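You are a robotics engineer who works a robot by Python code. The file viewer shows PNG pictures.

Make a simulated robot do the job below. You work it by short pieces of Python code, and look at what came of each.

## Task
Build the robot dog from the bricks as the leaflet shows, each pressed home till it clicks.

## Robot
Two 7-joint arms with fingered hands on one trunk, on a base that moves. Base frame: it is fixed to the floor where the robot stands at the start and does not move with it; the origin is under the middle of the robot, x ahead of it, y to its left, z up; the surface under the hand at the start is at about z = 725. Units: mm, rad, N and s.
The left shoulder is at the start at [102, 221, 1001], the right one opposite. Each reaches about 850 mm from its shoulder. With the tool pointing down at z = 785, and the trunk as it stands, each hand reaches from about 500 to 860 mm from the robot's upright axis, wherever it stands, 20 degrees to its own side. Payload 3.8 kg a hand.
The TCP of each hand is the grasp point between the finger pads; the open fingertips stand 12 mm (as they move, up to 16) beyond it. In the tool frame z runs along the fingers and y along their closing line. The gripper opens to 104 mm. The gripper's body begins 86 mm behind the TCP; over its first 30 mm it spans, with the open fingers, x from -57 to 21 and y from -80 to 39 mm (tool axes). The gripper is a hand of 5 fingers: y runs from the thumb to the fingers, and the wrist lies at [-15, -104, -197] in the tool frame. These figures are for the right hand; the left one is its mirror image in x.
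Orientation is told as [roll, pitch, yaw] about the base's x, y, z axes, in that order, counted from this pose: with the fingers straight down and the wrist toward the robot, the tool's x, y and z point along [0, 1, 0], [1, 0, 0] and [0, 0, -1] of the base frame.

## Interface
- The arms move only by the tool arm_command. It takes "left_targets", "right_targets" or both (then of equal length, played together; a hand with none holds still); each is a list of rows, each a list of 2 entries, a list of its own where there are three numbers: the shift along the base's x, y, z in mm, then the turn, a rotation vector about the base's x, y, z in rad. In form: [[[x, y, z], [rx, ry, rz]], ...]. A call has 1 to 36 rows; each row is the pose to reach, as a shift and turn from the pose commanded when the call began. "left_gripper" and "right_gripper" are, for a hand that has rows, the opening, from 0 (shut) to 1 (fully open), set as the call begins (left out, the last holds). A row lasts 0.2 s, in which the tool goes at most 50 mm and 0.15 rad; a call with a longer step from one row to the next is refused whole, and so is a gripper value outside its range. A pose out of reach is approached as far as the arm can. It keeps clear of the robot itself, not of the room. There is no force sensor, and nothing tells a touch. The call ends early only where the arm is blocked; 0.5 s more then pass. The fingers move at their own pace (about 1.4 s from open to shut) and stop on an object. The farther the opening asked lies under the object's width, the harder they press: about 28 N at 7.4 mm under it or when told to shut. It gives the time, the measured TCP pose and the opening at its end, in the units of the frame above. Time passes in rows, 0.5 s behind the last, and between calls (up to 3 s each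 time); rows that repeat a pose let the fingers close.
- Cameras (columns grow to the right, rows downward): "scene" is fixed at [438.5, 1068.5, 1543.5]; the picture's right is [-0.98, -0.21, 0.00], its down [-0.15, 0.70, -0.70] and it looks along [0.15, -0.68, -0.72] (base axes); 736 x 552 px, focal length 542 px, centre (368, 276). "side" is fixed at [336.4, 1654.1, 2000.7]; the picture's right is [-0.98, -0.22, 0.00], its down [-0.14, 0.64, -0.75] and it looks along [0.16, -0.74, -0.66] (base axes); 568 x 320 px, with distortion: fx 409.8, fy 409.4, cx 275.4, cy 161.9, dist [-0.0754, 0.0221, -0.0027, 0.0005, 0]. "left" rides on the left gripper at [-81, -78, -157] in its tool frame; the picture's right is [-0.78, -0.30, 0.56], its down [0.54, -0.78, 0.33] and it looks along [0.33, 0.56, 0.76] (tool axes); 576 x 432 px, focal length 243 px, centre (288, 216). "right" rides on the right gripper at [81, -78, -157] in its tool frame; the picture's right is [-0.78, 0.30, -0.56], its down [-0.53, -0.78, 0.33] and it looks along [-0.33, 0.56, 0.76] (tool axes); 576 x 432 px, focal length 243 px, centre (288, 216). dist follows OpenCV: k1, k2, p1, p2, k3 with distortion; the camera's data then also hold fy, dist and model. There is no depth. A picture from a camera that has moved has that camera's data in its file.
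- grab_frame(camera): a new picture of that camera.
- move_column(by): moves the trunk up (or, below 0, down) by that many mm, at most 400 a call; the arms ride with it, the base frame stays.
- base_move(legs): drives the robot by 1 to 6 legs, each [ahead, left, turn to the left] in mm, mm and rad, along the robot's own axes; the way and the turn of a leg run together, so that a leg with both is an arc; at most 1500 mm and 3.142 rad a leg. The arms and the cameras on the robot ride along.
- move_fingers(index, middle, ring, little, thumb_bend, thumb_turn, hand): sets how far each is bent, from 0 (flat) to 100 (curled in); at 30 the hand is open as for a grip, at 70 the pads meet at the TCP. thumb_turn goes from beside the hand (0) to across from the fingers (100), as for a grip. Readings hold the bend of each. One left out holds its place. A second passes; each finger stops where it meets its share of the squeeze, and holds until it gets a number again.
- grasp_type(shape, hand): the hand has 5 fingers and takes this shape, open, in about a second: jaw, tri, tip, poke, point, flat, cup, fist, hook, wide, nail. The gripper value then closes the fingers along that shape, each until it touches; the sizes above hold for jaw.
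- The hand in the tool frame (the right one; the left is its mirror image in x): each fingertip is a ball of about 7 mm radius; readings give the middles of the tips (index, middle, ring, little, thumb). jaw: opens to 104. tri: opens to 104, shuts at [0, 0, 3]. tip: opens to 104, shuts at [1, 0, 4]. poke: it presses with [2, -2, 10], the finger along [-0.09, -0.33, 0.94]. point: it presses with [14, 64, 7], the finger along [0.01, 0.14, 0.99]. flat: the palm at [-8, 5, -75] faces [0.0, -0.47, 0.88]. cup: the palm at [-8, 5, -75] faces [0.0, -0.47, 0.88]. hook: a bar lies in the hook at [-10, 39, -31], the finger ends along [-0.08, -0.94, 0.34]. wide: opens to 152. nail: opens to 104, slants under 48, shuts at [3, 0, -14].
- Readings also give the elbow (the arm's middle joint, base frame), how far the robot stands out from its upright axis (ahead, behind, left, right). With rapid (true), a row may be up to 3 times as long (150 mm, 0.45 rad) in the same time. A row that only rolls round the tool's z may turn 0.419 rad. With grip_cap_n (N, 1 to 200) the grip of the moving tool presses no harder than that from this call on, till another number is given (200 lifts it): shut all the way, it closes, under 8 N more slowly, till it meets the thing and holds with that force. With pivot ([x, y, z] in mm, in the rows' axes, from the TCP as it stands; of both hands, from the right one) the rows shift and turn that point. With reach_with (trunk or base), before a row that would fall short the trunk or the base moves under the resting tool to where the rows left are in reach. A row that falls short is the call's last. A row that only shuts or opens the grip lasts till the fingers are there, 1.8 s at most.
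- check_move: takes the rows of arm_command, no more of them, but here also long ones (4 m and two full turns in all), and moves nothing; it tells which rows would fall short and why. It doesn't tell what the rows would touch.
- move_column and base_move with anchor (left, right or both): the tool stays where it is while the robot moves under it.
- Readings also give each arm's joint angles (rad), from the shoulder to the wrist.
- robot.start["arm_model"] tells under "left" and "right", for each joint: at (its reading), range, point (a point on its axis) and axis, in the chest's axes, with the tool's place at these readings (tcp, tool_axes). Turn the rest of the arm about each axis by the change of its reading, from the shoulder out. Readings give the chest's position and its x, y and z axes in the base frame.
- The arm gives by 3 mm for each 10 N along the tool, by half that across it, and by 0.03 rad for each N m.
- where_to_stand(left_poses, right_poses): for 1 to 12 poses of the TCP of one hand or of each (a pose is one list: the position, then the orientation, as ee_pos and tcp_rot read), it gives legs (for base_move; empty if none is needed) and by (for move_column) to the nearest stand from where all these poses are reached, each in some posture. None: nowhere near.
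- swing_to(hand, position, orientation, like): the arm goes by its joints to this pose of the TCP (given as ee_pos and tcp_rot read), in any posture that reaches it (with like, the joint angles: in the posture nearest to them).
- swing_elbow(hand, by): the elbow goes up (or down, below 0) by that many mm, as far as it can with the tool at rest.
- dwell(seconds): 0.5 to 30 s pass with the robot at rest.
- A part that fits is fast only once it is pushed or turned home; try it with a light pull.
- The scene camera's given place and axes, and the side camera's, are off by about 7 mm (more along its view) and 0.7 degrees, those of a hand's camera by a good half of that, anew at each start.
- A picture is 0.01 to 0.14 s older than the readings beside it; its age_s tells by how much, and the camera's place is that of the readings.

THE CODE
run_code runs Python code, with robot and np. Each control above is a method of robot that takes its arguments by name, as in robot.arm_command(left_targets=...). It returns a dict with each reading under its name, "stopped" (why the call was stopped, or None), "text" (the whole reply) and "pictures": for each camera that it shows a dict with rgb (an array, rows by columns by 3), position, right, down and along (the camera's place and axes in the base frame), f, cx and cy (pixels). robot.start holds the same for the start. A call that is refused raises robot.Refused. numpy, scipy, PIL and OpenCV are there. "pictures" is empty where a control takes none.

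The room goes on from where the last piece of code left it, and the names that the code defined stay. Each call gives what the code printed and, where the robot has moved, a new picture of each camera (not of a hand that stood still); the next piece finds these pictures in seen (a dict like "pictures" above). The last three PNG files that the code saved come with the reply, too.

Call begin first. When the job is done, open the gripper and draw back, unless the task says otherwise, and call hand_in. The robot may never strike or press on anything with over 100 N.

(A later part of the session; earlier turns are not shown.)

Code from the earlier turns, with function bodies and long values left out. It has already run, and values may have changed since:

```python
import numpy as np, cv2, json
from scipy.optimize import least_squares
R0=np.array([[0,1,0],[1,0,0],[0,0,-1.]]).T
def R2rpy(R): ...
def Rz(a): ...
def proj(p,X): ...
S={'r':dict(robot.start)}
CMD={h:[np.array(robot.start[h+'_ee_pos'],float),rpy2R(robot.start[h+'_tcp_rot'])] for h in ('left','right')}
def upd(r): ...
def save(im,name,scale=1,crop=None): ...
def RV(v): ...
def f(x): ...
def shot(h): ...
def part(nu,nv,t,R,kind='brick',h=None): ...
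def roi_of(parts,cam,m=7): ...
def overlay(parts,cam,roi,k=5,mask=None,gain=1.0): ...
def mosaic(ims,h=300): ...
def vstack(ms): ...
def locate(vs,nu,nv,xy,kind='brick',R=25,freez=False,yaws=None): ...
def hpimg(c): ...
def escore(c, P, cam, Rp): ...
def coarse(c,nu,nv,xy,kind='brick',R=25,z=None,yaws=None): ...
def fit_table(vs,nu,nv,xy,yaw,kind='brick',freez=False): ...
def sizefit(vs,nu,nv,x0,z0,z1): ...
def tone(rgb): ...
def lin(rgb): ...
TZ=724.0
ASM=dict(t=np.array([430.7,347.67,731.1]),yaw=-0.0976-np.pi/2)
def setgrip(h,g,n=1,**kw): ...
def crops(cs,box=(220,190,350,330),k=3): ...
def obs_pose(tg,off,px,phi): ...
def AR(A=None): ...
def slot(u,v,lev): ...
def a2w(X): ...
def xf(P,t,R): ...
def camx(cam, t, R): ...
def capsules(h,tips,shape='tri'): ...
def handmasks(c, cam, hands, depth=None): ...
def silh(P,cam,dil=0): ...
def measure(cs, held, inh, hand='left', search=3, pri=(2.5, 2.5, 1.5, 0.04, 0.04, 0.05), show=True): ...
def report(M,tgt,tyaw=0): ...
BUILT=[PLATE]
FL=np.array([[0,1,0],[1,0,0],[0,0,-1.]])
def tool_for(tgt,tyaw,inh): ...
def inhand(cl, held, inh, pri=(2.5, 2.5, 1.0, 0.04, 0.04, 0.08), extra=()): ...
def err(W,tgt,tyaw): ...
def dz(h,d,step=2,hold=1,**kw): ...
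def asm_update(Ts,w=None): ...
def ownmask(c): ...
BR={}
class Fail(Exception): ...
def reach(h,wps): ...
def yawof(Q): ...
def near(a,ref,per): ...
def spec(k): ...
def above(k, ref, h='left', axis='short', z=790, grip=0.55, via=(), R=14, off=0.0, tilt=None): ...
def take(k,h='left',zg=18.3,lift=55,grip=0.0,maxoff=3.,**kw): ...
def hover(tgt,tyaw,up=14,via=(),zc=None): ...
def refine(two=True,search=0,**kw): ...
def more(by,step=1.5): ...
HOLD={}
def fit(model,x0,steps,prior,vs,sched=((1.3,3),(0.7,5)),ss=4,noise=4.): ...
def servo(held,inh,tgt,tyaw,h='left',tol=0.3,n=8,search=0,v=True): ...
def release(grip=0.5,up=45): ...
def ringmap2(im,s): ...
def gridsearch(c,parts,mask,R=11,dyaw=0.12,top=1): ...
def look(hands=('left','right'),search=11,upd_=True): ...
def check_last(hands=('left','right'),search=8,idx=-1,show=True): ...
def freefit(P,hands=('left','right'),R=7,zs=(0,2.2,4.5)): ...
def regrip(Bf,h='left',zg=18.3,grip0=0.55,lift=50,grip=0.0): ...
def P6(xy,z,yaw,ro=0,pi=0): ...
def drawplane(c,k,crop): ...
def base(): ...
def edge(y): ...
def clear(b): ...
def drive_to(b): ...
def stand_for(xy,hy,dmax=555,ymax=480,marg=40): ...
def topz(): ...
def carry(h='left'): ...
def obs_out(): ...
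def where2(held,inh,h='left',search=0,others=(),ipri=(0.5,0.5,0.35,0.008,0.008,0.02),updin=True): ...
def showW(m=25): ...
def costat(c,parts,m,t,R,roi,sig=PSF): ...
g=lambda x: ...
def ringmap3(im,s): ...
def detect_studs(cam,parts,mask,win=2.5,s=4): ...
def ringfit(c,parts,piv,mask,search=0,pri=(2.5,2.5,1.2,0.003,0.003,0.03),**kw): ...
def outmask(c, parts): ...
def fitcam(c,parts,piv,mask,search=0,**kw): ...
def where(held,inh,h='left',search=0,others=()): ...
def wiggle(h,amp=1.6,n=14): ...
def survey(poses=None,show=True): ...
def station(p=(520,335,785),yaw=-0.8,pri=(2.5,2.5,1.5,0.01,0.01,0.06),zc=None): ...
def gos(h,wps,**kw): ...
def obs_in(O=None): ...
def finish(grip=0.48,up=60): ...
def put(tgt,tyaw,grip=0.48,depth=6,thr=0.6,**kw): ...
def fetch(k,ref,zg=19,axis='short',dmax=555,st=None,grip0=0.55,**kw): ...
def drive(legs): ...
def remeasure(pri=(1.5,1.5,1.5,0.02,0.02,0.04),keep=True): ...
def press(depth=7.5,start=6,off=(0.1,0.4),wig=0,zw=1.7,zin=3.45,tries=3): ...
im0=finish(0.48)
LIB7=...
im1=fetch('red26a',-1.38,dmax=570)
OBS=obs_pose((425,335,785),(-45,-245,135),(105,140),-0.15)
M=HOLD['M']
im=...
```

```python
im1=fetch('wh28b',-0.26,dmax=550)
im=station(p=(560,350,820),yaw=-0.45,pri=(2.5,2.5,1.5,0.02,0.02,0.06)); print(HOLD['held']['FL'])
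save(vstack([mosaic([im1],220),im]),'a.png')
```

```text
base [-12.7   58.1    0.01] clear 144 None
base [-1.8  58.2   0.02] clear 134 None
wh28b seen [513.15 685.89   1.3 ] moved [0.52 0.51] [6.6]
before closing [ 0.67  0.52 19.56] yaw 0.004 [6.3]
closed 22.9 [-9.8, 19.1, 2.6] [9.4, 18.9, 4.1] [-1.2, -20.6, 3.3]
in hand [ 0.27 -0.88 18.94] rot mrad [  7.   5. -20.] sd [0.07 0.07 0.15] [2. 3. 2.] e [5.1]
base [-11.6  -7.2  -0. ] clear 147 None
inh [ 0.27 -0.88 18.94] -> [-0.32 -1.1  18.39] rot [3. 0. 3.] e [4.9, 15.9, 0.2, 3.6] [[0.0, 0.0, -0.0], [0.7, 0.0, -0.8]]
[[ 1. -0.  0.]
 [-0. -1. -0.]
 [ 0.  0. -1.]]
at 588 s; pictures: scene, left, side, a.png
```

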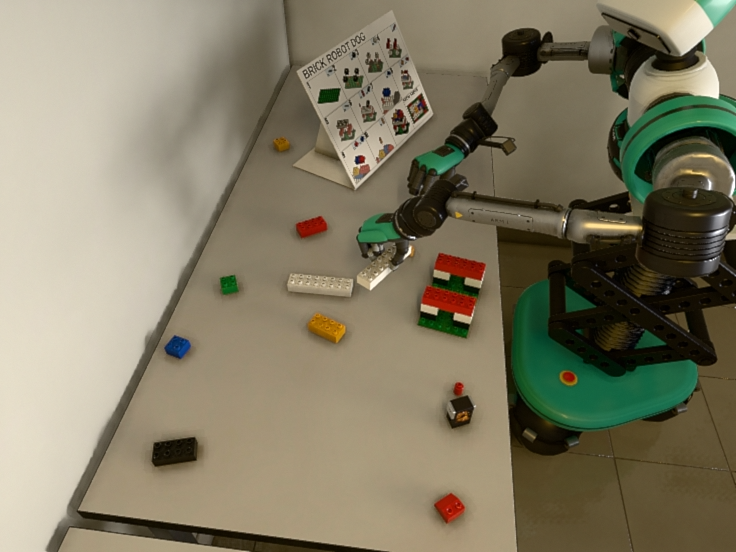

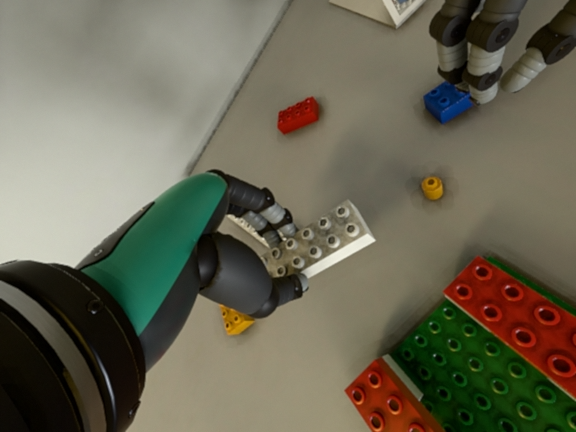

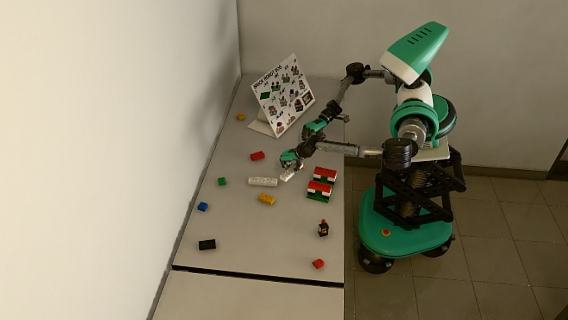

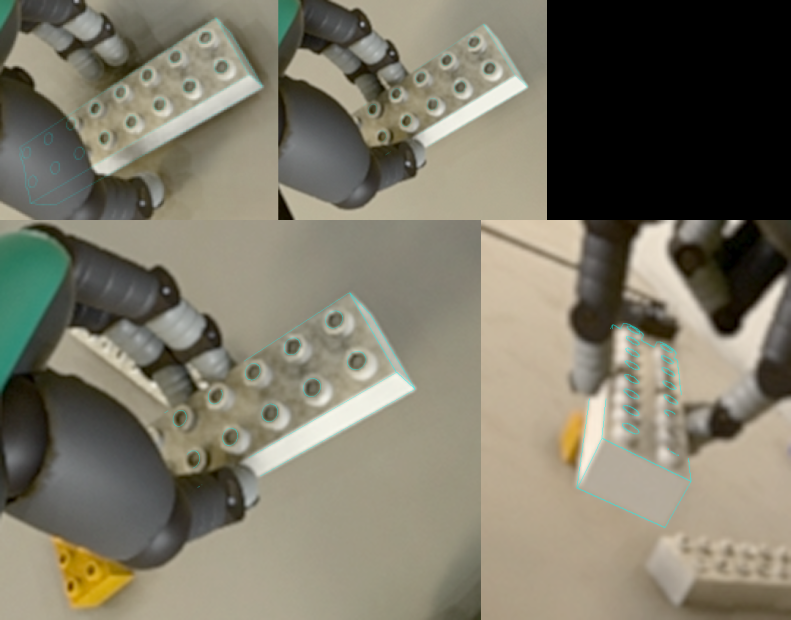

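```python
hover(slot(4.5,1.5,3),np.pi,up=11)
im0=remeasure(pri=(1,1,0.8,0.012,0.008,0.015))
d=press(depth=12,off=(0.1,0.3)); im=remeasure(pri=(1,1,3,0.03,0.03,0.03),keep=False); M=HOLD['M']
if M['t'][2]-HOLD['tgt'][2]<0.8: im=finish(0.48)
save(vstack([mosaic([im0],300),mosaic([im],300)]),'a.png')
```

```text
brick-target [-0.78  0.2   9.97] rot mrad [12. -5. 28.] sd [0.03 0.03 0.03] dx [ 1.15 -0.26  0.16] e [7.3, 8.2, 0.1, 4.1] asm [[-0.3, -1.2, 1.5, 0], [0.8, -0.1, -0.7, 0]]
inh [-0.32 -1.1  18.39] -> [-1.51 -1.22 18.23]
 servo (0.6 0.4 1.2|0 0 0) (0.5 -0.1 -0.1|0 0 0) (0.5 -0.1 -0.2|0 0 0) (-0.4 -0.3 0.5|0 0 0) (0.3 0.2 0.3|0 0 0)
cmd:actual 4.0:4.0 1.7:3.3 | last [0.36 0.13 3.29] [3. 1. 3.]
cmd:actual 0.2:3.2 -1.3:2.8 -2.9:2.5 -4.4:2.3 -5.9:1.4 -7.4:1.3 -9.0:-0.1 -10.5:-0.9 -12.0:-2.3 | last [ 0.96  1.15 -2.3 ] [10.  4.  6.]
brick-target [-0.34  1.57 -2.46] rot mrad [ 5. -9.  2.] sd [0.04 0.04 0.05] dx [-1.47  0.44 -0.02] e [7.2, 11.0, 0.3, 5.3] asm [[-0.0, -0.0, -1.1, -1], [1.3, 0.1, -0.9, 0]]
inh [-1.51 -1.22 18.23] -> [-0.2  -0.87 18.26]
placed: off [0.36 0.32 0.3 ] rot [16.  2. -0.] sd [0.03 0.03 0.02] e [0.2, 3.7] ASM [424.11 342.24] -1.694 [[0.0, 0.0, 1.4], [0.6, 1.0, -0.1]]
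at 606 s; pictures: scene, left, side, a.png
```

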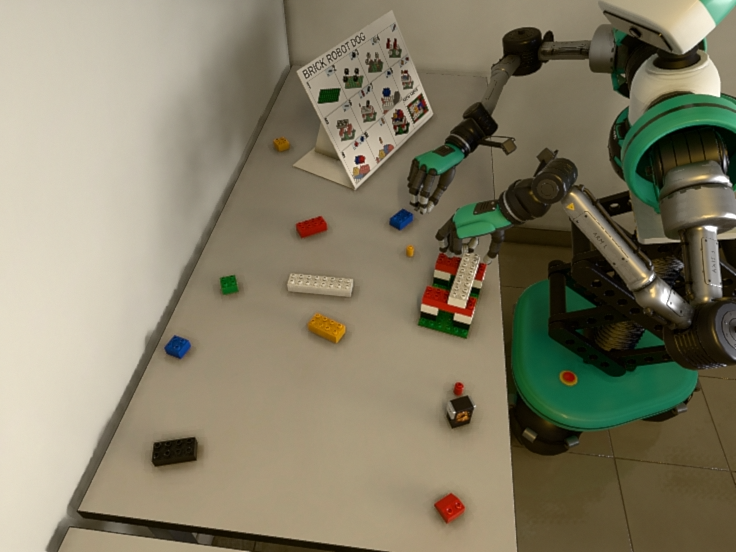

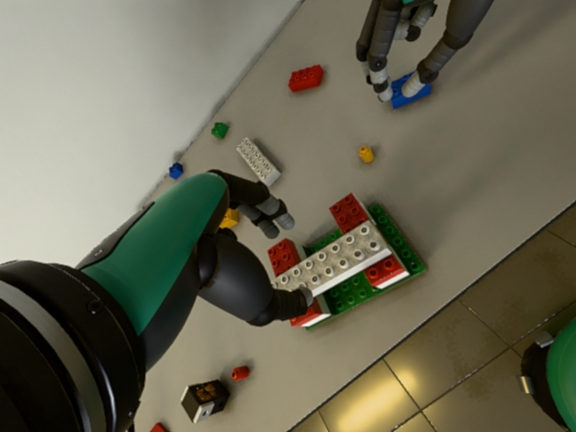

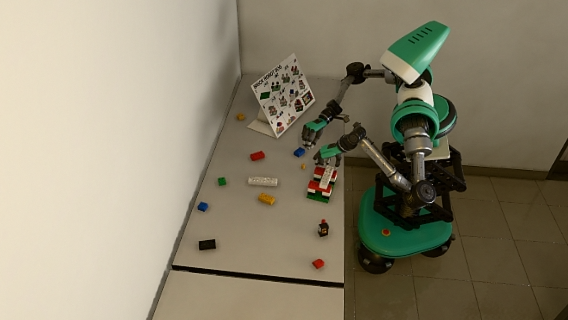

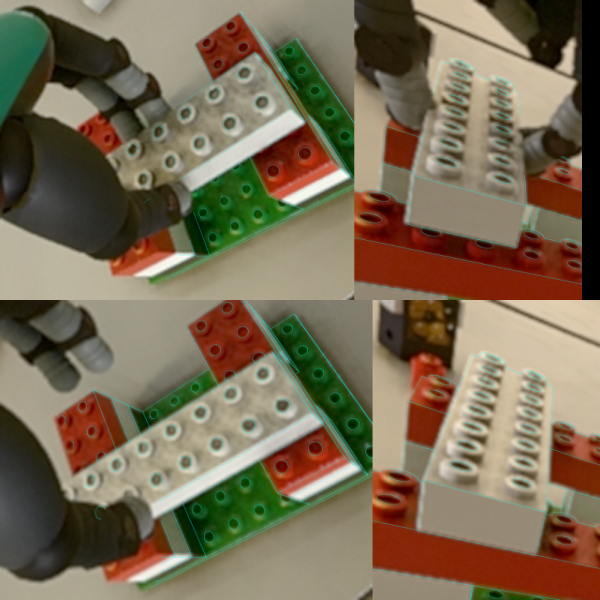

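```python
obs_out()
m=above('wh28a',0.11,axis='long',z=800)
r=upd(robot.grasp_type(shape='wide',hand='left')); print(r['left_fingertips'],r['left_bend'])
r=upd(robot.move_fingers(ring=100,little=100,hand='left')); r=upd(robot.dwell(seconds=1)); print(r['left_fingertips'],r['left_bend'])
for b in (20,24):
    r=upd(robot.move_fingers(index=b,middle=b,thumb_bend=(b-15)*2,hand='left')); print(b,r['left_fingertips'],r['left_bend'],r['left_width'])
save(m,'a.png',2)
```

```text
wh28a seen [688.83 365.41   0.1 ] moved [0.23 0.24] [8.0]
[[-5.3, 82.2, -14.1], [10.6, 81.5, -10.8], [27.6, 75.3, -12.0], [45.6, 70.1, -30.1], [0.6, -81.8, -13.0]] [14.0, 17.0, 19.0, 12.0, 0.0, 100.0]
[[-6.3, 82.8, -13.9], [10.4, 83.0, -12.6], [25.4, -8.6, -26.8], [35.2, -5.1, -15.3], [-0.2, -82.8, -14.9]] [14.0, 16.0, 82.0, 75.0, 1.0, 100.0]
20 [[-7.9, 73.9, -3.9], [11.0, 76.3, 1.2], [23.9, -14.4, -59.2], [31.9, -18.3, -29.0], [19.2, -71.5, -6.5]] [21.0, 20.0, 98.0, 82.0, 12.0, 100.0] 130.7
24 [[-6.8, 67.7, -0.8], [10.8, 69.3, 1.9], [24.6, -10.4, -63.2], [32.4, -19.8, -44.6], [18.2, -65.3, -4.4]] [23.0, 24.0, 100.0, 89.0, 17.0, 100.0] 121.0
at 619 s; pictures: scene, right, left, side, a.png
```

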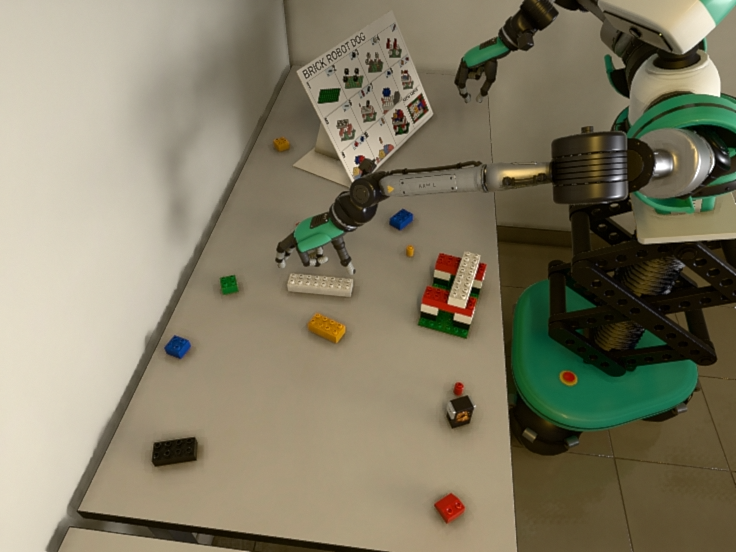

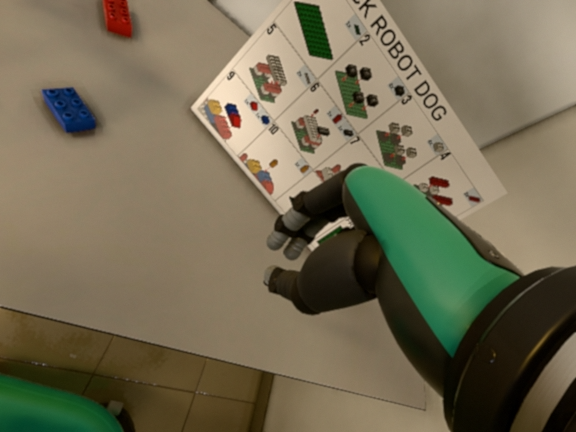

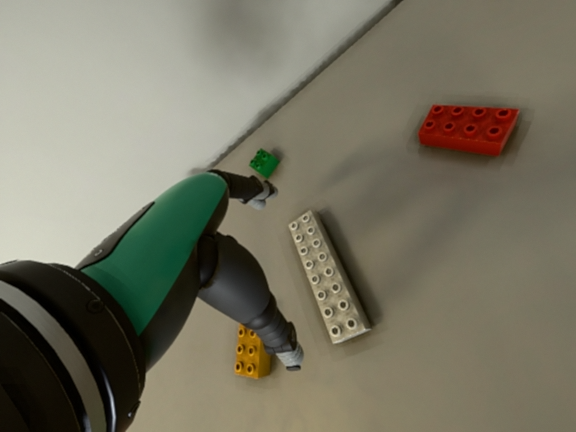

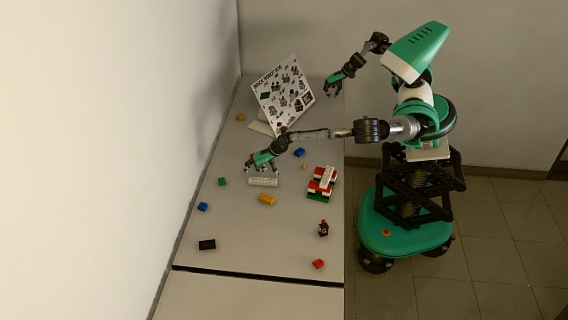

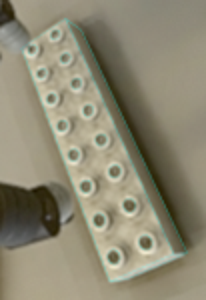

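```python
r=upd(robot.grasp_type(shape='wide',hand='left')); r=upd(robot.dwell(seconds=1.5)); print(r['left_fingertips'],r['left_width'])
for g in (0.92,0.84,0.78,1.0):
    r=setgrip('left',g,5); print(g,r['left_width'],r['left_fingertips'])
```

```text
[[-6.3, 83.3, -15.2], [11.0, 83.1, -13.0], [27.1, 84.4, -17.3], [45.2, 75.7, -34.5], [0.5, -82.5, -15.6]] 152.0
0.92 140.3 [[-5.2, 77.2, -9.0], [11.5, 77.8, -8.3], [27.0, 78.0, -12.4], [43.4, 73.1, -33.4], [-0.4, -77.6, -9.2]]
0.84 127.1 [[-6.1, 71.5, -3.7], [10.8, 71.4, -3.2], [27.6, 70.5, -6.7], [42.9, 67.7, -27.0], [0.8, -71.6, -4.5]]
0.78 119.2 [[-5.7, 66.2, -2.0], [11.3, 65.8, 0.0], [27.4, 67.0, -3.5], [42.8, 64.7, -23.6], [0.3, -65.6, -1.7]]
1.0 151.7 [[-5.9, 82.0, -14.6], [11.1, 83.6, -13.0], [26.9, 83.1, -17.4], [45.3, 76.0, -35.5], [-0.3, -82.9, -14.8]]
at 628 s; pictures: scene, left, side
```

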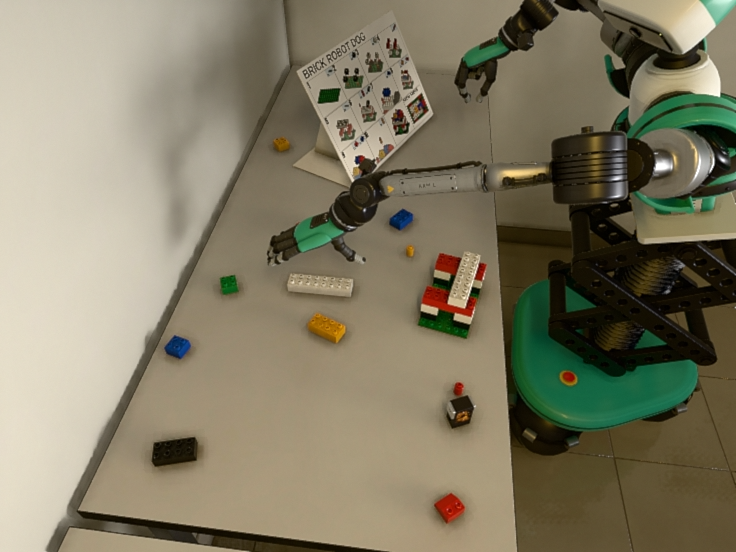

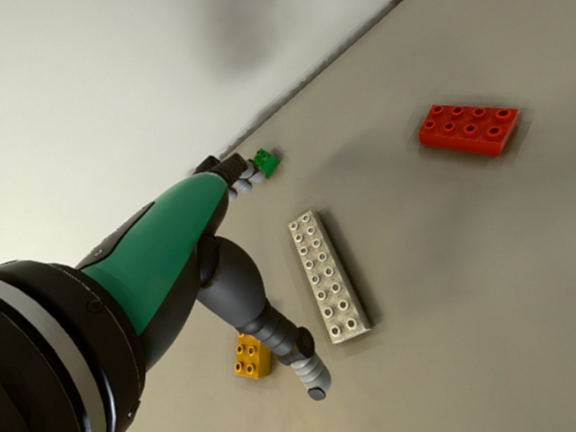

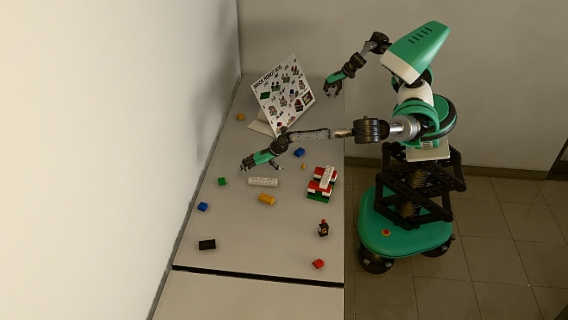

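```python
b=BR['wh28a']; Q=Rz(b['hy'])@R0; xy=b['xy']-(Q@[2,0,0])[:2]
gos('left',[([*xy,760],Q)],step=12,hold=1); gos('left',[([*xy,733.5],Q)],step=6,hold=2)
c1=ownmask(shot('left')); x,sd,m,e=locate([c1],8,2,b['xy'],R=5,yaws=[b['yaw']]); p,Qt=c1['tp']; tb=Qt.T@(np.array([x[0],x[1],TZ])-p); print(tb,x[2]-yawof(Qt),e)
r=setgrip('left',0.9,3); r=setgrip('left',0.76,5); print(r['left_width'],r['left_fingertips']); c2=shot('left')
r=gos('left',[([*xy,748],Q)],step=4,hold=3); print(r['left_width'],r['left_fingertips']); c3=shot('left')
save(crops([c1,c2,c3],(200,150,380,420),2),'a.png')
```

```text
[ 2.99 -0.77  9.67] -0.0004678803549405114 [6.6]
119.2 [[-6.4, 68.7, -2.7], [10.3, 67.8, -0.9], [27.0, 59.0, 0.0], [44.2, 56.7, -19.0], [-0.9, -69.1, -3.3]]
118.4 [[-6.4, 69.7, -3.1], [11.5, 68.9, -0.6], [27.0, 59.0, 0.0], [44.2, 56.7, -19.0], [0.4, -69.6, -4.3]]
at 636 s; pictures: scene, left, side, a.png
```

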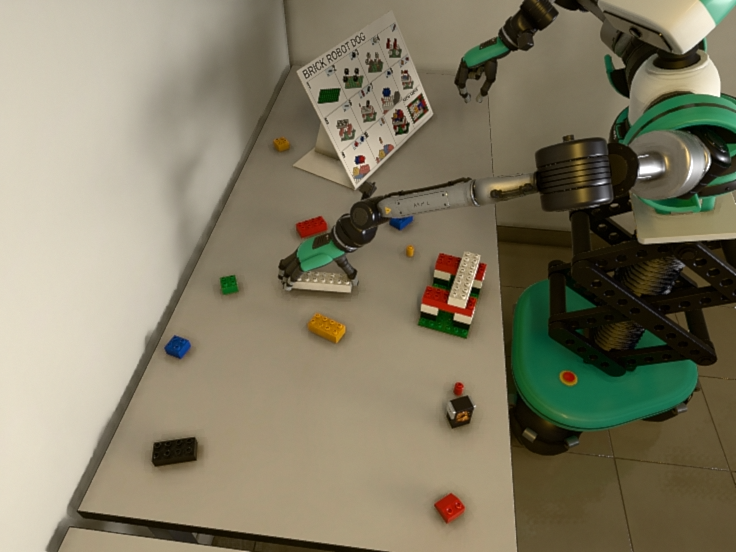

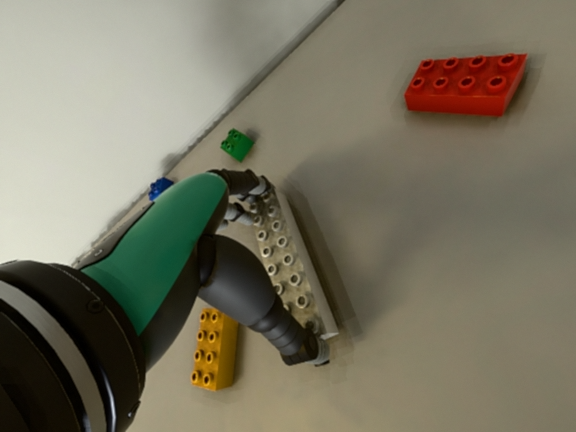

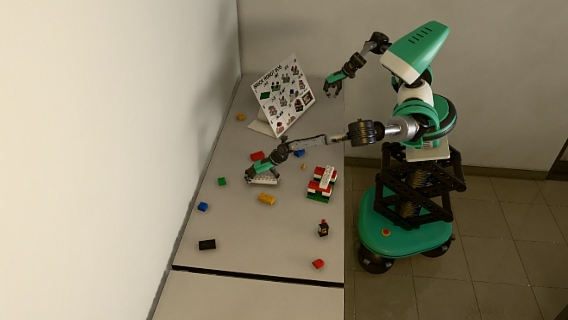

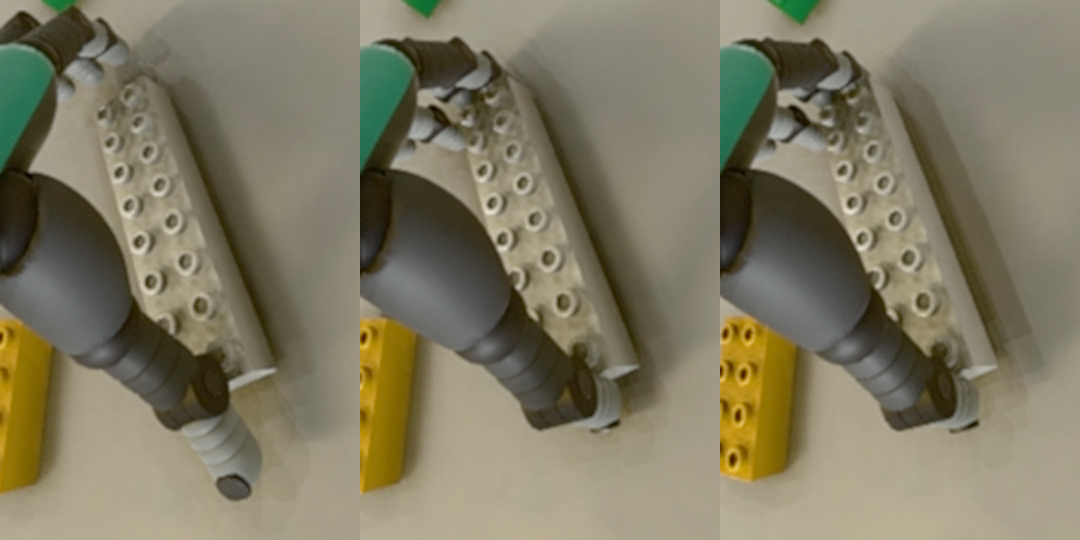

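```python
gos('left',[([*xy,737],Q)],step=4,hold=1)
r=upd(robot.move_fingers(ring=14,little=14,hand='left')); r=upd(robot.dwell(seconds=1)); print(r['left_width'],r['left_fingertips'],r['left_bend'])
r=gos('left',[([*xy,750],Q)],step=4,hold=3); print(r['left_width'],r['left_fingertips']); c3=shot('left')
held=part(8,2,[0,0,0],np.eye(3)); held['FL']=FL.copy(); held['name']='wh28a'
inh,im=inhand([c3],held,(np.array([2.8,-0.7,9.3]),FL.copy()),pri=(2,2,1.5,0.02,0.03,0.03))
HOLD.clear(); HOLD.update(held=held,inh=inh,plain=c3,h='left'); save(mosaic([im],450),'a.png')
```

```text
125.1 [[-6.8, 68.5, -2.7], [9.6, 67.9, -0.6], [30.1, 81.9, -9.5], [48.1, 64.8, -23.9], [0.8, -72.6, -4.7]] [25.0, 25.0, 14.0, 18.0, 0.0, 100.0]
125.1 [[-6.8, 68.5, -2.7], [9.6, 67.9, -0.6], [30.1, 81.9, -9.5], [47.9, 64.6, -24.6], [0.8, -72.6, -4.7]]
in hand [ 3.42 -1.57 10.98] rot mrad [27.  6. 16.] sd [0.11 0.09 0.17] [2. 4. 1.] e [5.1]
at 640 s; pictures: scene, left, side, a.png
```

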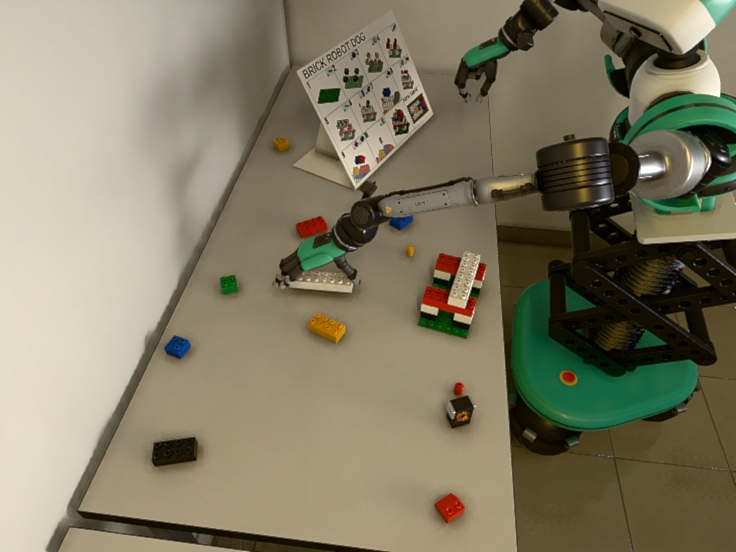

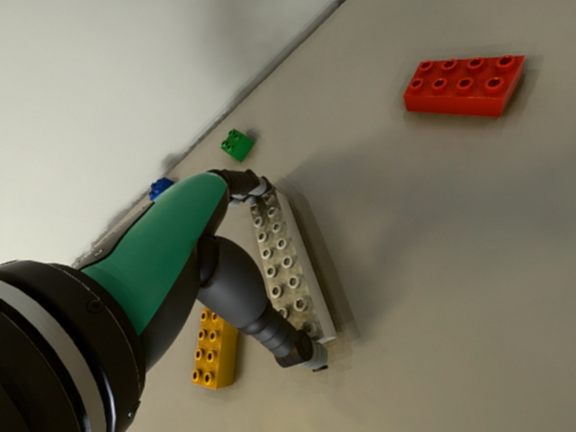

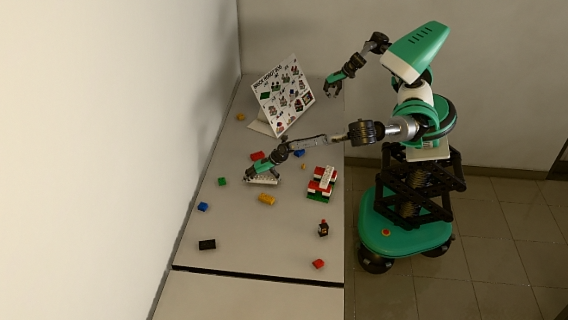

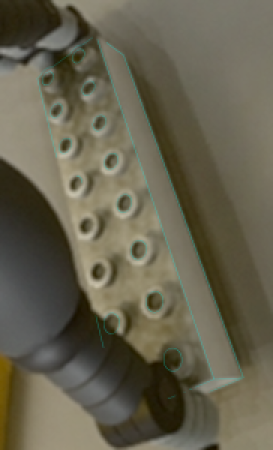

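```python
r=upd(robot.dwell(seconds=6)); p,Q=CMD['left']
gos('left',[(p+[0,25,0],Q),(p+[-25,0,5],Q),(p,Q)],step=25,hold=3); r=S['r']; print(r['left_width'],r['left_fingertips'])
c3=shot('left'); inh,im=inhand([c3],held,inh,pri=(2,2,1.5,0.02,0.03,0.03)); HOLD.update(inh=inh,plain=c3)
```

```text
125.2 [[-6.8, 68.5, -2.7], [9.6, 67.9, -0.6], [30.1, 81.9, -9.5], [48.2, 65.5, -26.2], [0.6, -72.2, -6.1]]
in hand [ 3.5  -1.88 11.33] rot mrad [39.  4. 16.] sd [0.1  0.09 0.16] [2. 3. 1.] e [6.7]
at 648 s; pictures: scene, side
```

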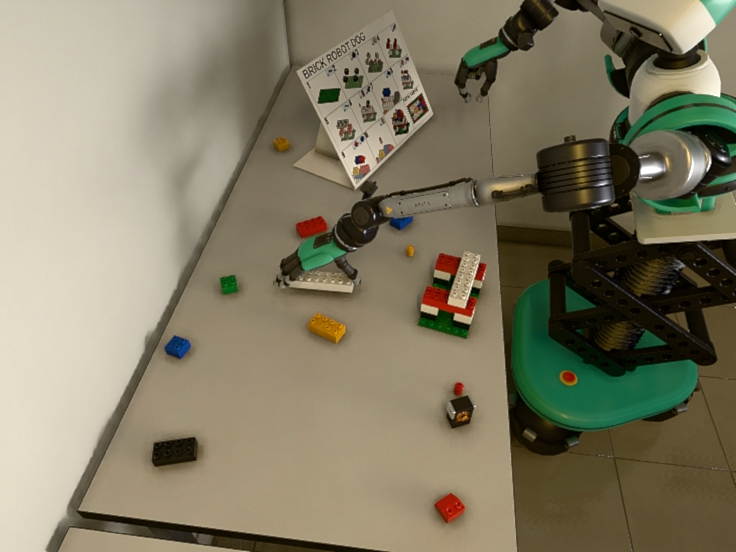

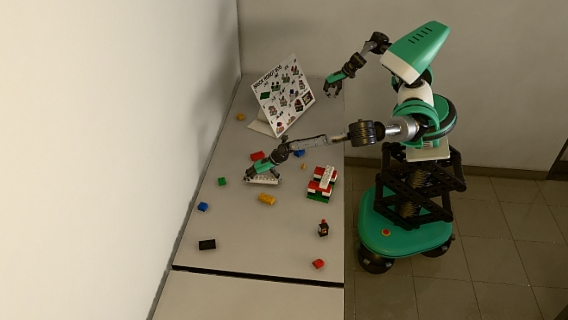

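```python
p,Q=CMD['left']; gos('left',[([*xy,735],Q)],step=4,hold=2)
r=upd(robot.grasp_type(shape='wide',hand='left')); gos('left',[([*xy,790],Q)],step=10,hold=3,grip=0.97)
c=ownmask(shot('left')); x,sd,m,e=locate([c],8,2,b['xy'],R=8,yaws=b['yaw']+np.arange(-0.12,0.13,0.02)); print(x,e); b['xy'],b['yaw']=x[:2],x[2]
Qb=Rz(b['yaw'])@R0; Q=Qb@RV([0,0.10,0]); print('ring z offset',(Q@[27,0,0])[2]); xy=b['xy']-(Q@[2,0,-2])[:2]
gos('left',[([*xy,760],Q)],step=12,hold=1); gos('left',[([*xy,734.3],Q)],step=6,hold=2); c1=shot('left')
r=setgrip('left',0.9,3); r=setgrip('left',0.77,6,grip_cap_n=10); print(r['left_width'],r['left_fingertips'])
r=gos('left',[([*xy,748],Q)],step=4,hold=3); print(r['left_width'],r['left_fingertips']); c3=shot('left')
p,Qt=c1['tp']; inh=(Qt.T@(np.r_[b['xy'],TZ]-p),Qt.T@Rz(b['yaw'])); print(inh[0])
inh,im=inhand([c3],held,inh,pri=(2,2,1.5,0.02,0.03,0.03))
for i in range(2):
    r=upd(robot.dwell(seconds=8)); c3=shot('left'); inh,im=inhand([c3],held,inh,pri=(2,2,1.5,0.02,0.03,0.03))
print(r['left_fingertips']); HOLD.update(inh=inh,plain=c3)
```

```text
[687.49 367.27   0.08 724.   743.2 ] [7.3]
ring z offset 2.6955022494643597
123.2 [[-5.6, 70.1, -4.2], [10.9, 69.3, -1.9], [26.4, 62.6, -1.4], [43.4, 58.3, -20.4], [-0.9, -68.4, -3.8]]
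123.2 [[-6.8, 69.4, -3.7], [10.9, 69.3, -1.9], [26.4, 62.6, -1.4], [43.4, 58.3, -20.4], [0.4, -69.1, -3.3]]
[-0.04  0.84  9.99]
in hand [-1.36  0.08 10.91] rot mrad [ 16. -80. -10.] sd [0.09 0.08 0.14] [2. 3. 1.] e [6.1]
in hand [-1.05  0.14 11.79] rot mrad [ 10. -79.  -8.] sd [0.09 0.07 0.13] [2. 3. 1.] e [6.5]
in hand [-1.36  0.24 11.71] rot mrad [  9. -85.  -5.] sd [0.08 0.07 0.12] [2. 3. 1.] e [7.7]
[[-7.0, 69.1, -2.5], [10.3, 69.0, -1.3], [26.4, 62.6, -1.4], [43.4, 58.3, -20.4], [-1.2, -69.5, -4.3]]
at 676 s; pictures: scene, left, side
```

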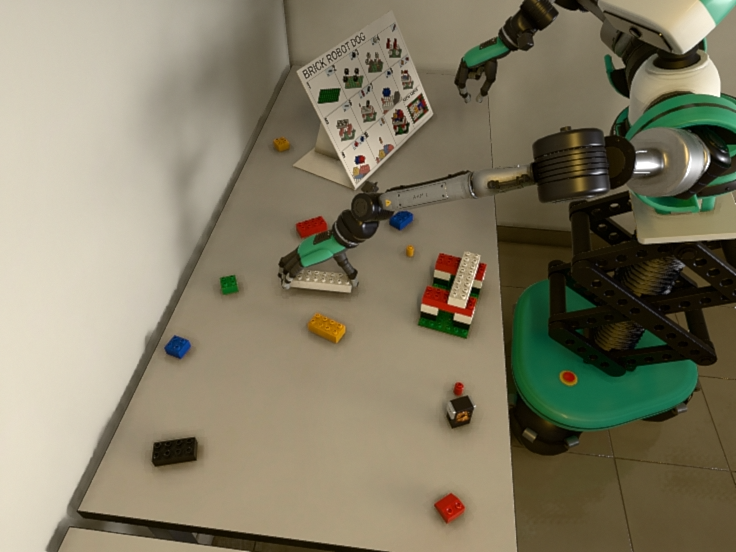

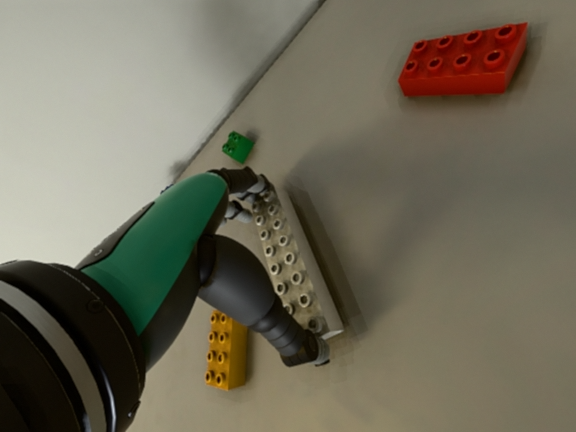

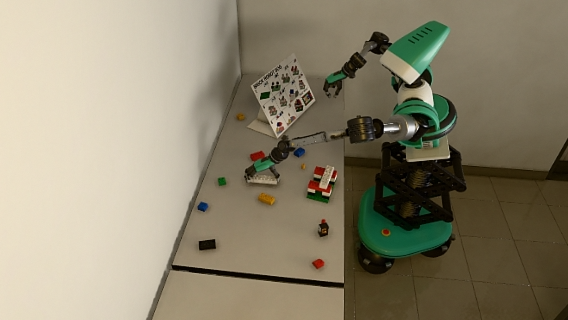

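```python
tgt=slot(4.5,3.5,3); p,Q=tool_for(tgt+[0,2.5,29],0,HOLD['inh']); print(p,R2rpy(Q))
p0,Q0=CMD['left']; Qm=Rz(-1.0)@Q0
w=[([620,365,770],Rz(-0.4)@Q0),([570,355,800],Qm),([560,350,850],Q),([*p[:2],850],Q),(p,Q)]; reach('left',w+[(p-[0,0,35],Q)])
gos('left',w[:3],step=20,astep=0.08,hold=1)
c3=shot('left'); inh,im1=inhand([c3],held,HOLD['inh'],pri=(2,2,1.5,0.02,0.03,0.03)); HOLD.update(inh=inh,plain=c3,tgt=tgt,tyaw=0)
p,Q=tool_for(tgt+[0,2.5,29],0,HOLD['inh']); gos('left',[([*p[:2],850],Q),(p,Q)],step=15,hold=2); obs_in()
im=remeasure(pri=(1,1,1,0.01,0.02,0.015)); save(mosaic([im1,im],420),'a.png')
```

```text
[442.87 340.26 829.48] [ 0.08 -0.01 -1.7 ]
in hand [-1.69 -0.14  9.96] rot mrad [ 16. -82. -10.] sd [0.04 0.05 0.1 ] [1. 1. 1.] e [10.8]
brick-target [-0.51  2.06 29.46] rot mrad [15. -1. -4.] sd [0.03 0.03 0.05] dx [ 0.06 -0.3   0.02] e [11.4, 5.2, 0.1, 6.5] asm [[-0.9, 0.7, 0.8, 4], [0.1, 0.8, -0.3, 3]]
inh [-1.69 -0.14  9.96] -> [-1.84 -0.17  9.92]
at 686 s; pictures: scene, right, left, side, a.png
```

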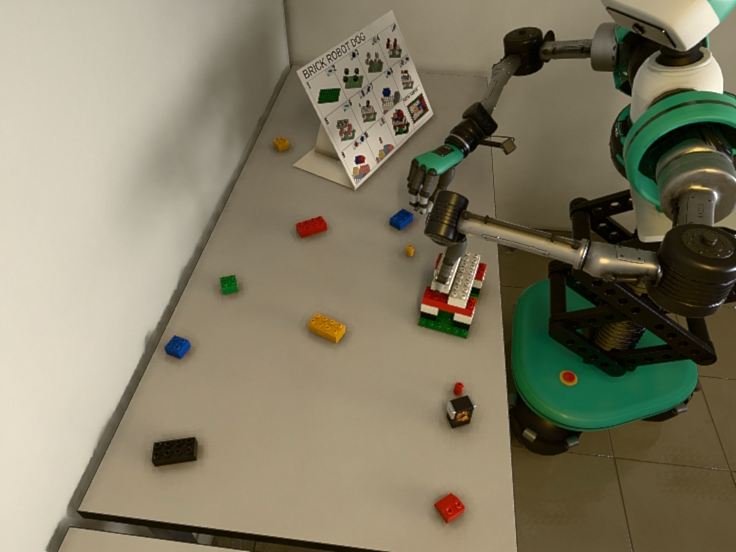

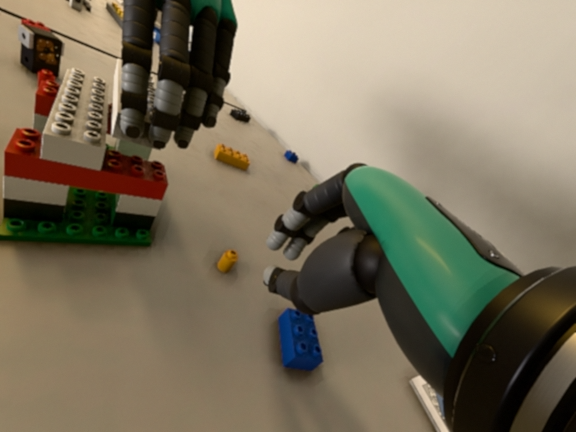

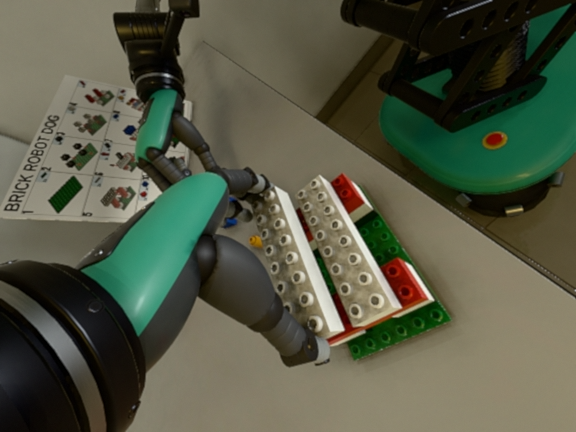

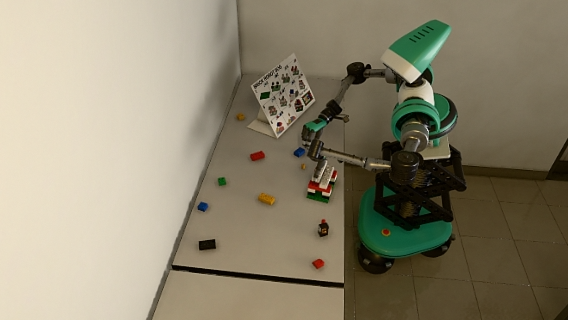

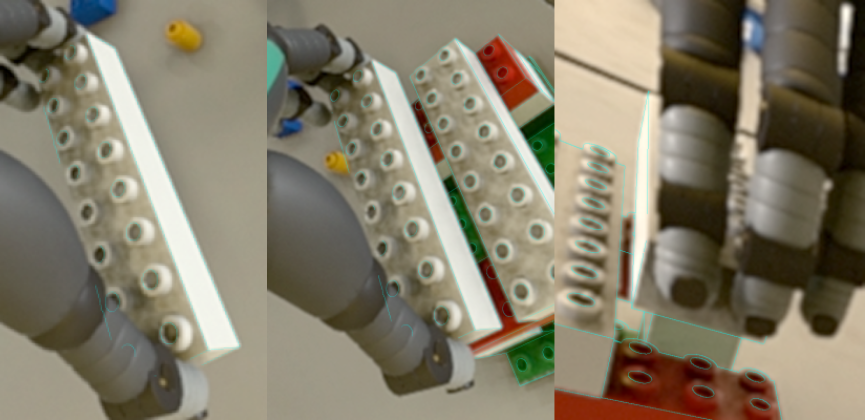

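```python
def ringheld(W=None,pri=(1.5,1.5,1.5,0.015,0.015,0.02),keep=True):
    W=W or HOLD['W']; c=W['c']; cam=W['cam']; B0=dict(HOLD['held'],t=W['t'],R=W['R'],ord=1)
    fr,al=handmasks(c,c['cam'],[(c['hand'],c['tp'],c['tips'])],np.linalg.norm(c['tp'][0]-c['cam']['position']))
    camb=camx(cam,B0['t'],B0['R']); P=dict(B0,t=np.zeros(3),R=np.eye(3))
    D=detect_studs(camb,[P],~fr,3.0); X=np.array([d[0] for d in D]); U=np.array([d[1] for d in D]); cz=np.array([0,0,13.])
    if len(D)<2: print('too few rings'); return
    f=lambda x:np.r_[(proj(camb,(X-cz)@RV(x[3:]).T+cz+x[:3])-U).ravel()/0.25,x/np.array(pri)]
    s=least_squares(f,np.zeros(6),loss='soft_l1',x_scale=[1,1,1,.01,.01,.01]); x=s.x
    a,Rb=HOLD['inh']; new=(a+Rb@(x[:3]+cz-RV(x[3:])@cz),Rb@RV(x[3:]))
    print(' rings n',len(D),'dx',x[:3],(x[3:]*1000).round(),'rms %.2f'%np.sqrt((s.fun[:-6]**2).mean()/16),'inh',new[0])
    if keep: HOLD['inh']=new
    return new
W=servo(held,HOLD['inh'],tgt+[0,2.2,27],0,tol=0.6,n=3); ringheld()
dz('left',-17,step=4,hold=2)
W=where(held,HOLD['inh']); print(err(W,tgt,0)); ringheld(); W=where(held,HOLD['inh']); print(err(W,tgt,0))
save(showW(),'a.png')
```

```text
servo (-0.5 -0.1 2.5|14 -1 -3) (0.1 0.1 -0.2|3 2 -3)
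 rings n 12 dx [-0.33 -0.27 -0.97] [8. 1. 1.] rms 0.14 inh [-2.08 -0.53 10.87]
(array([-0.72,  2.73,  8.76]), array([ 0.01,  0.  , -0.  ]))
 rings n 12 dx [ 0.04  0.06 -0.03] [ 2. -1.  0.] rms 0.16 inh [-1.99 -0.48 10.9 ]
(array([-0.67,  2.83,  8.73]), array([ 0.01,  0.  , -0.  ]))
at 688 s; pictures: scene, left, side, a.png
```

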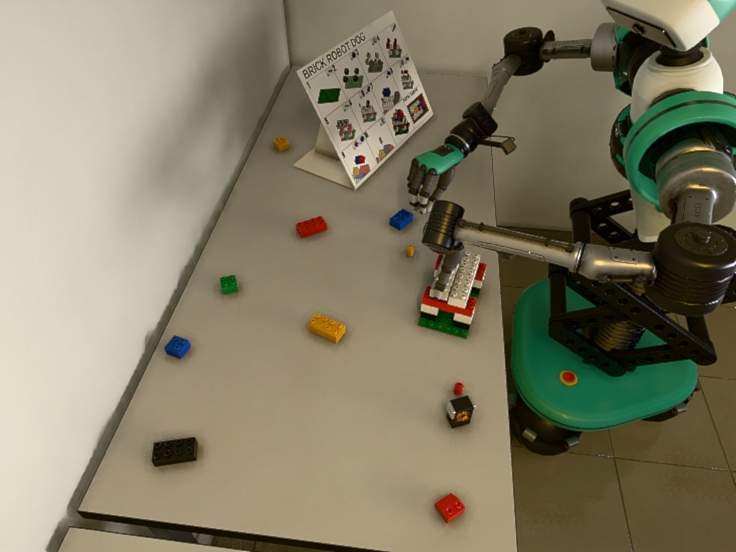

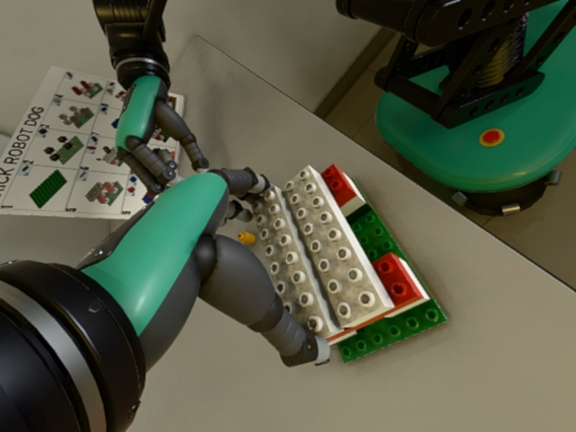

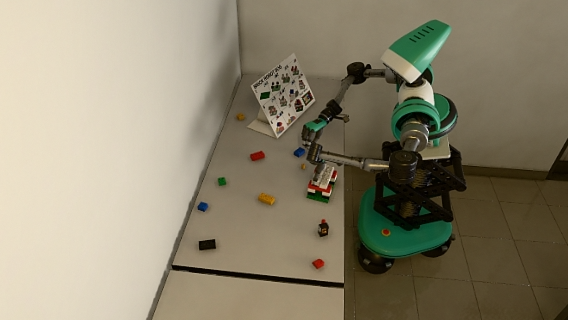

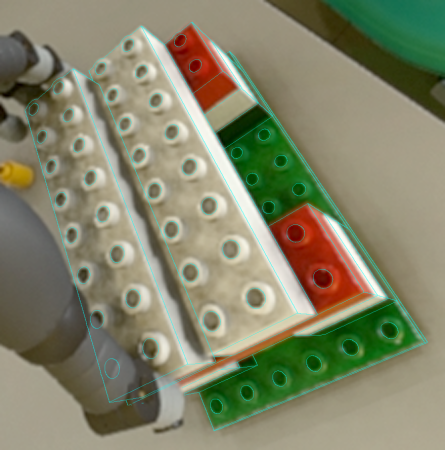

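```python
W=servo(held,HOLD['inh'],tgt+[0,0.8,6.5],0,tol=0.5,n=4); ringheld()
W=servo(held,HOLD['inh'],tgt+[0,0.1,6],0,n=6); ringheld(); W=where(held,HOLD['inh']); d,rv=err(W,tgt,0); print(d,rv*1000); HOLD['z']=d[2]; HOLD['low']=True
d=more(d[2]-1.5,1.6); ringheld(); W=where(held,HOLD['inh']); d,rv=err(W,tgt,0); print(d,rv*1000)
save(mosaic([showW(),overlay([],shot('right')['cam'],(0,60,230,260),3)],400),'a.png')
```

```text
servo (-0.7 2.0 2.2|13 3 -1) (0.0 0.1 -0.5|4 0 -1)
 rings n 12 dx [-0.01  0.02 -0.  ] [ 1.  0. -0.] rms 0.17 inh [-1.96 -0.49 10.91]
 servo (0.0 0.8 -0.0|5 0 -1) (-0.0 0.9 0.2|6 0 0) (0.3 -0.1 0.2|6 1 0)
 rings n 12 dx [ 0.06  0.09 -0.05] [ 4. -1.  0.] rms 0.19 inh [-1.82 -0.42 10.97]
[0.4  0.12 6.11] [9.85 0.51 1.01]
cmd:actual 4.6:5.6 3.0:4.0 1.5:3.2 | last [0.09 0.2  3.24] [11.  1.  4.]
 rings n 12 dx [0.05 0.17 0.07] [ 7.  0. -1.] rms 0.19 inh [-1.56 -0.37 10.91]
[0.14 0.46 3.31] [18.25  0.82  3.08]
at 691 s; pictures: scene, left, side, a.png
```

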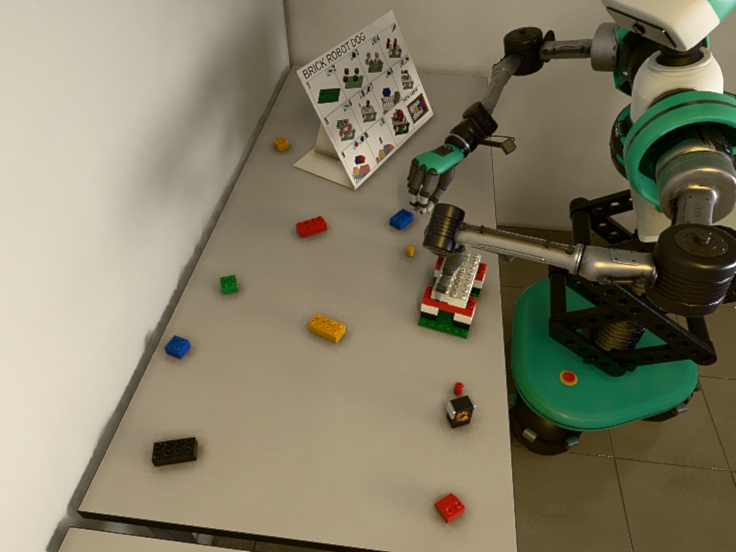

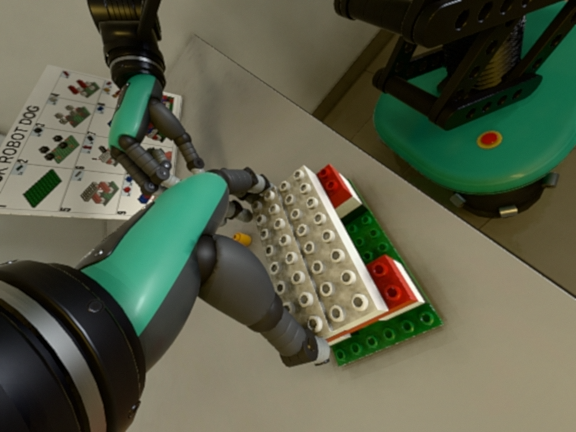

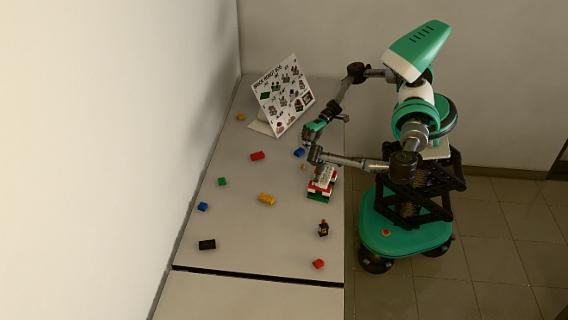

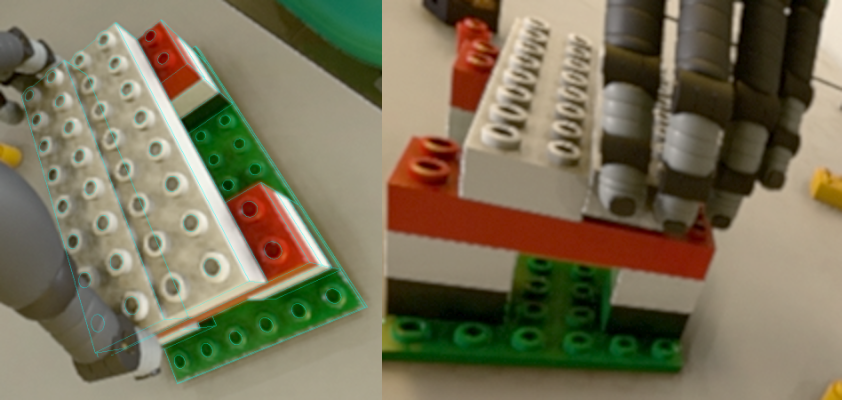

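```python
d=more(3,1.5); ringheld(); W=where(held,HOLD['inh']); d,rv=err(W,tgt,0); print(d,rv*1000)
dz('left',d[2]-0.5-HOLD['z'],step=2)
r=setgrip('left',0.95,4,grip_cap_n=200); print(r['left_width']); dz('left',15,step=5); dz('left',45,step=15,hold=2)
r=upd(robot.grasp_type(shape='tri',hand='left')); r=setgrip('left',0.0,6); print(r['left_fingertips'])
def ringpart(P,pri=(2,2,4,0.04,0.04,0.03),z0=1.5):
    c=shot('left'); fr,al=handmasks(c,c['cam'],[('left',c['tp'],c['tips']),('right',CMD['right'],np.array(S['r']['right_fingertips']))]); oth=[B for B in BUILT if B is not P]
    T,v=ringfit(c,oth,P['t'].copy(),~al&~silh([xf(P,ASM['t'],AR())],c['cam'],1),7); asm_update([T]); cam=camx(c['cam'],*T)
    x=np.array([0,0,z0,0,0,0.]); B=lambda x:dict(P,t=P['t']+x[:3],R=RV(x[3:])@P['R'])
    for it in range(2):
        Bx=B(x); D=[d for d in detect_studs(cam,oth+[Bx],~al,3.2) if d[2]==len(oth)]
        X=(np.array([d[0] for d in D])-Bx['t'])@Bx['R']; U=np.array([d[1] for d in D])
        s=least_squares(lambda x:np.r_[(proj(cam,X@B(x)['R'].T+B(x)['t'])-U).ravel()/0.25,x/np.array(pri)],x,loss='soft_l1',x_scale=[1,1,1,.01,.01,.01]); x=s.x
    print('ring pose',x[:3],(x[3:]*1000).round(),'n',len(D),v['n'],'sd',np.sqrt(np.diag(np.linalg.inv(s.jac.T@s.jac)))[:3]); return x,overlay(oth+[B(x)],cam,roi_of(oth+[P],cam,8),3,~al)
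P=dict(held,t=tgt.copy(),R=np.eye(3)); x,im=ringpart(P,z0=3)
save(mosaic([im,overlay([],shot('right')['cam'],(0,60,230,260),3)],400),'a.png')
```

```text
cmd:actual 0.0:3.0 -1.5:2.5 | last [0.08 0.3  2.49] [20.  0.  4.]
 rings n 12 dx [-0.17 -0.1   0.78] [-1.  5.  0.] rms 0.11 inh [-1.63 -0.58 10.12]
[-0.14  0.18  3.28] [18.91  4.82  4.62]
144.0
[[-8.7, 2.4, 4.6], [9.1, -0.1, 2.2], [24.6, -7.7, -59.6], [36.1, -8.6, -65.7], [0.4, 0.2, 0.4]]
ring pose [-0.06  0.12  3.35] [9. 1. 2.] n 13 21 sd [0.44 0.52 0.65]
at 705 s; pictures: scene, left, side, a.png
```

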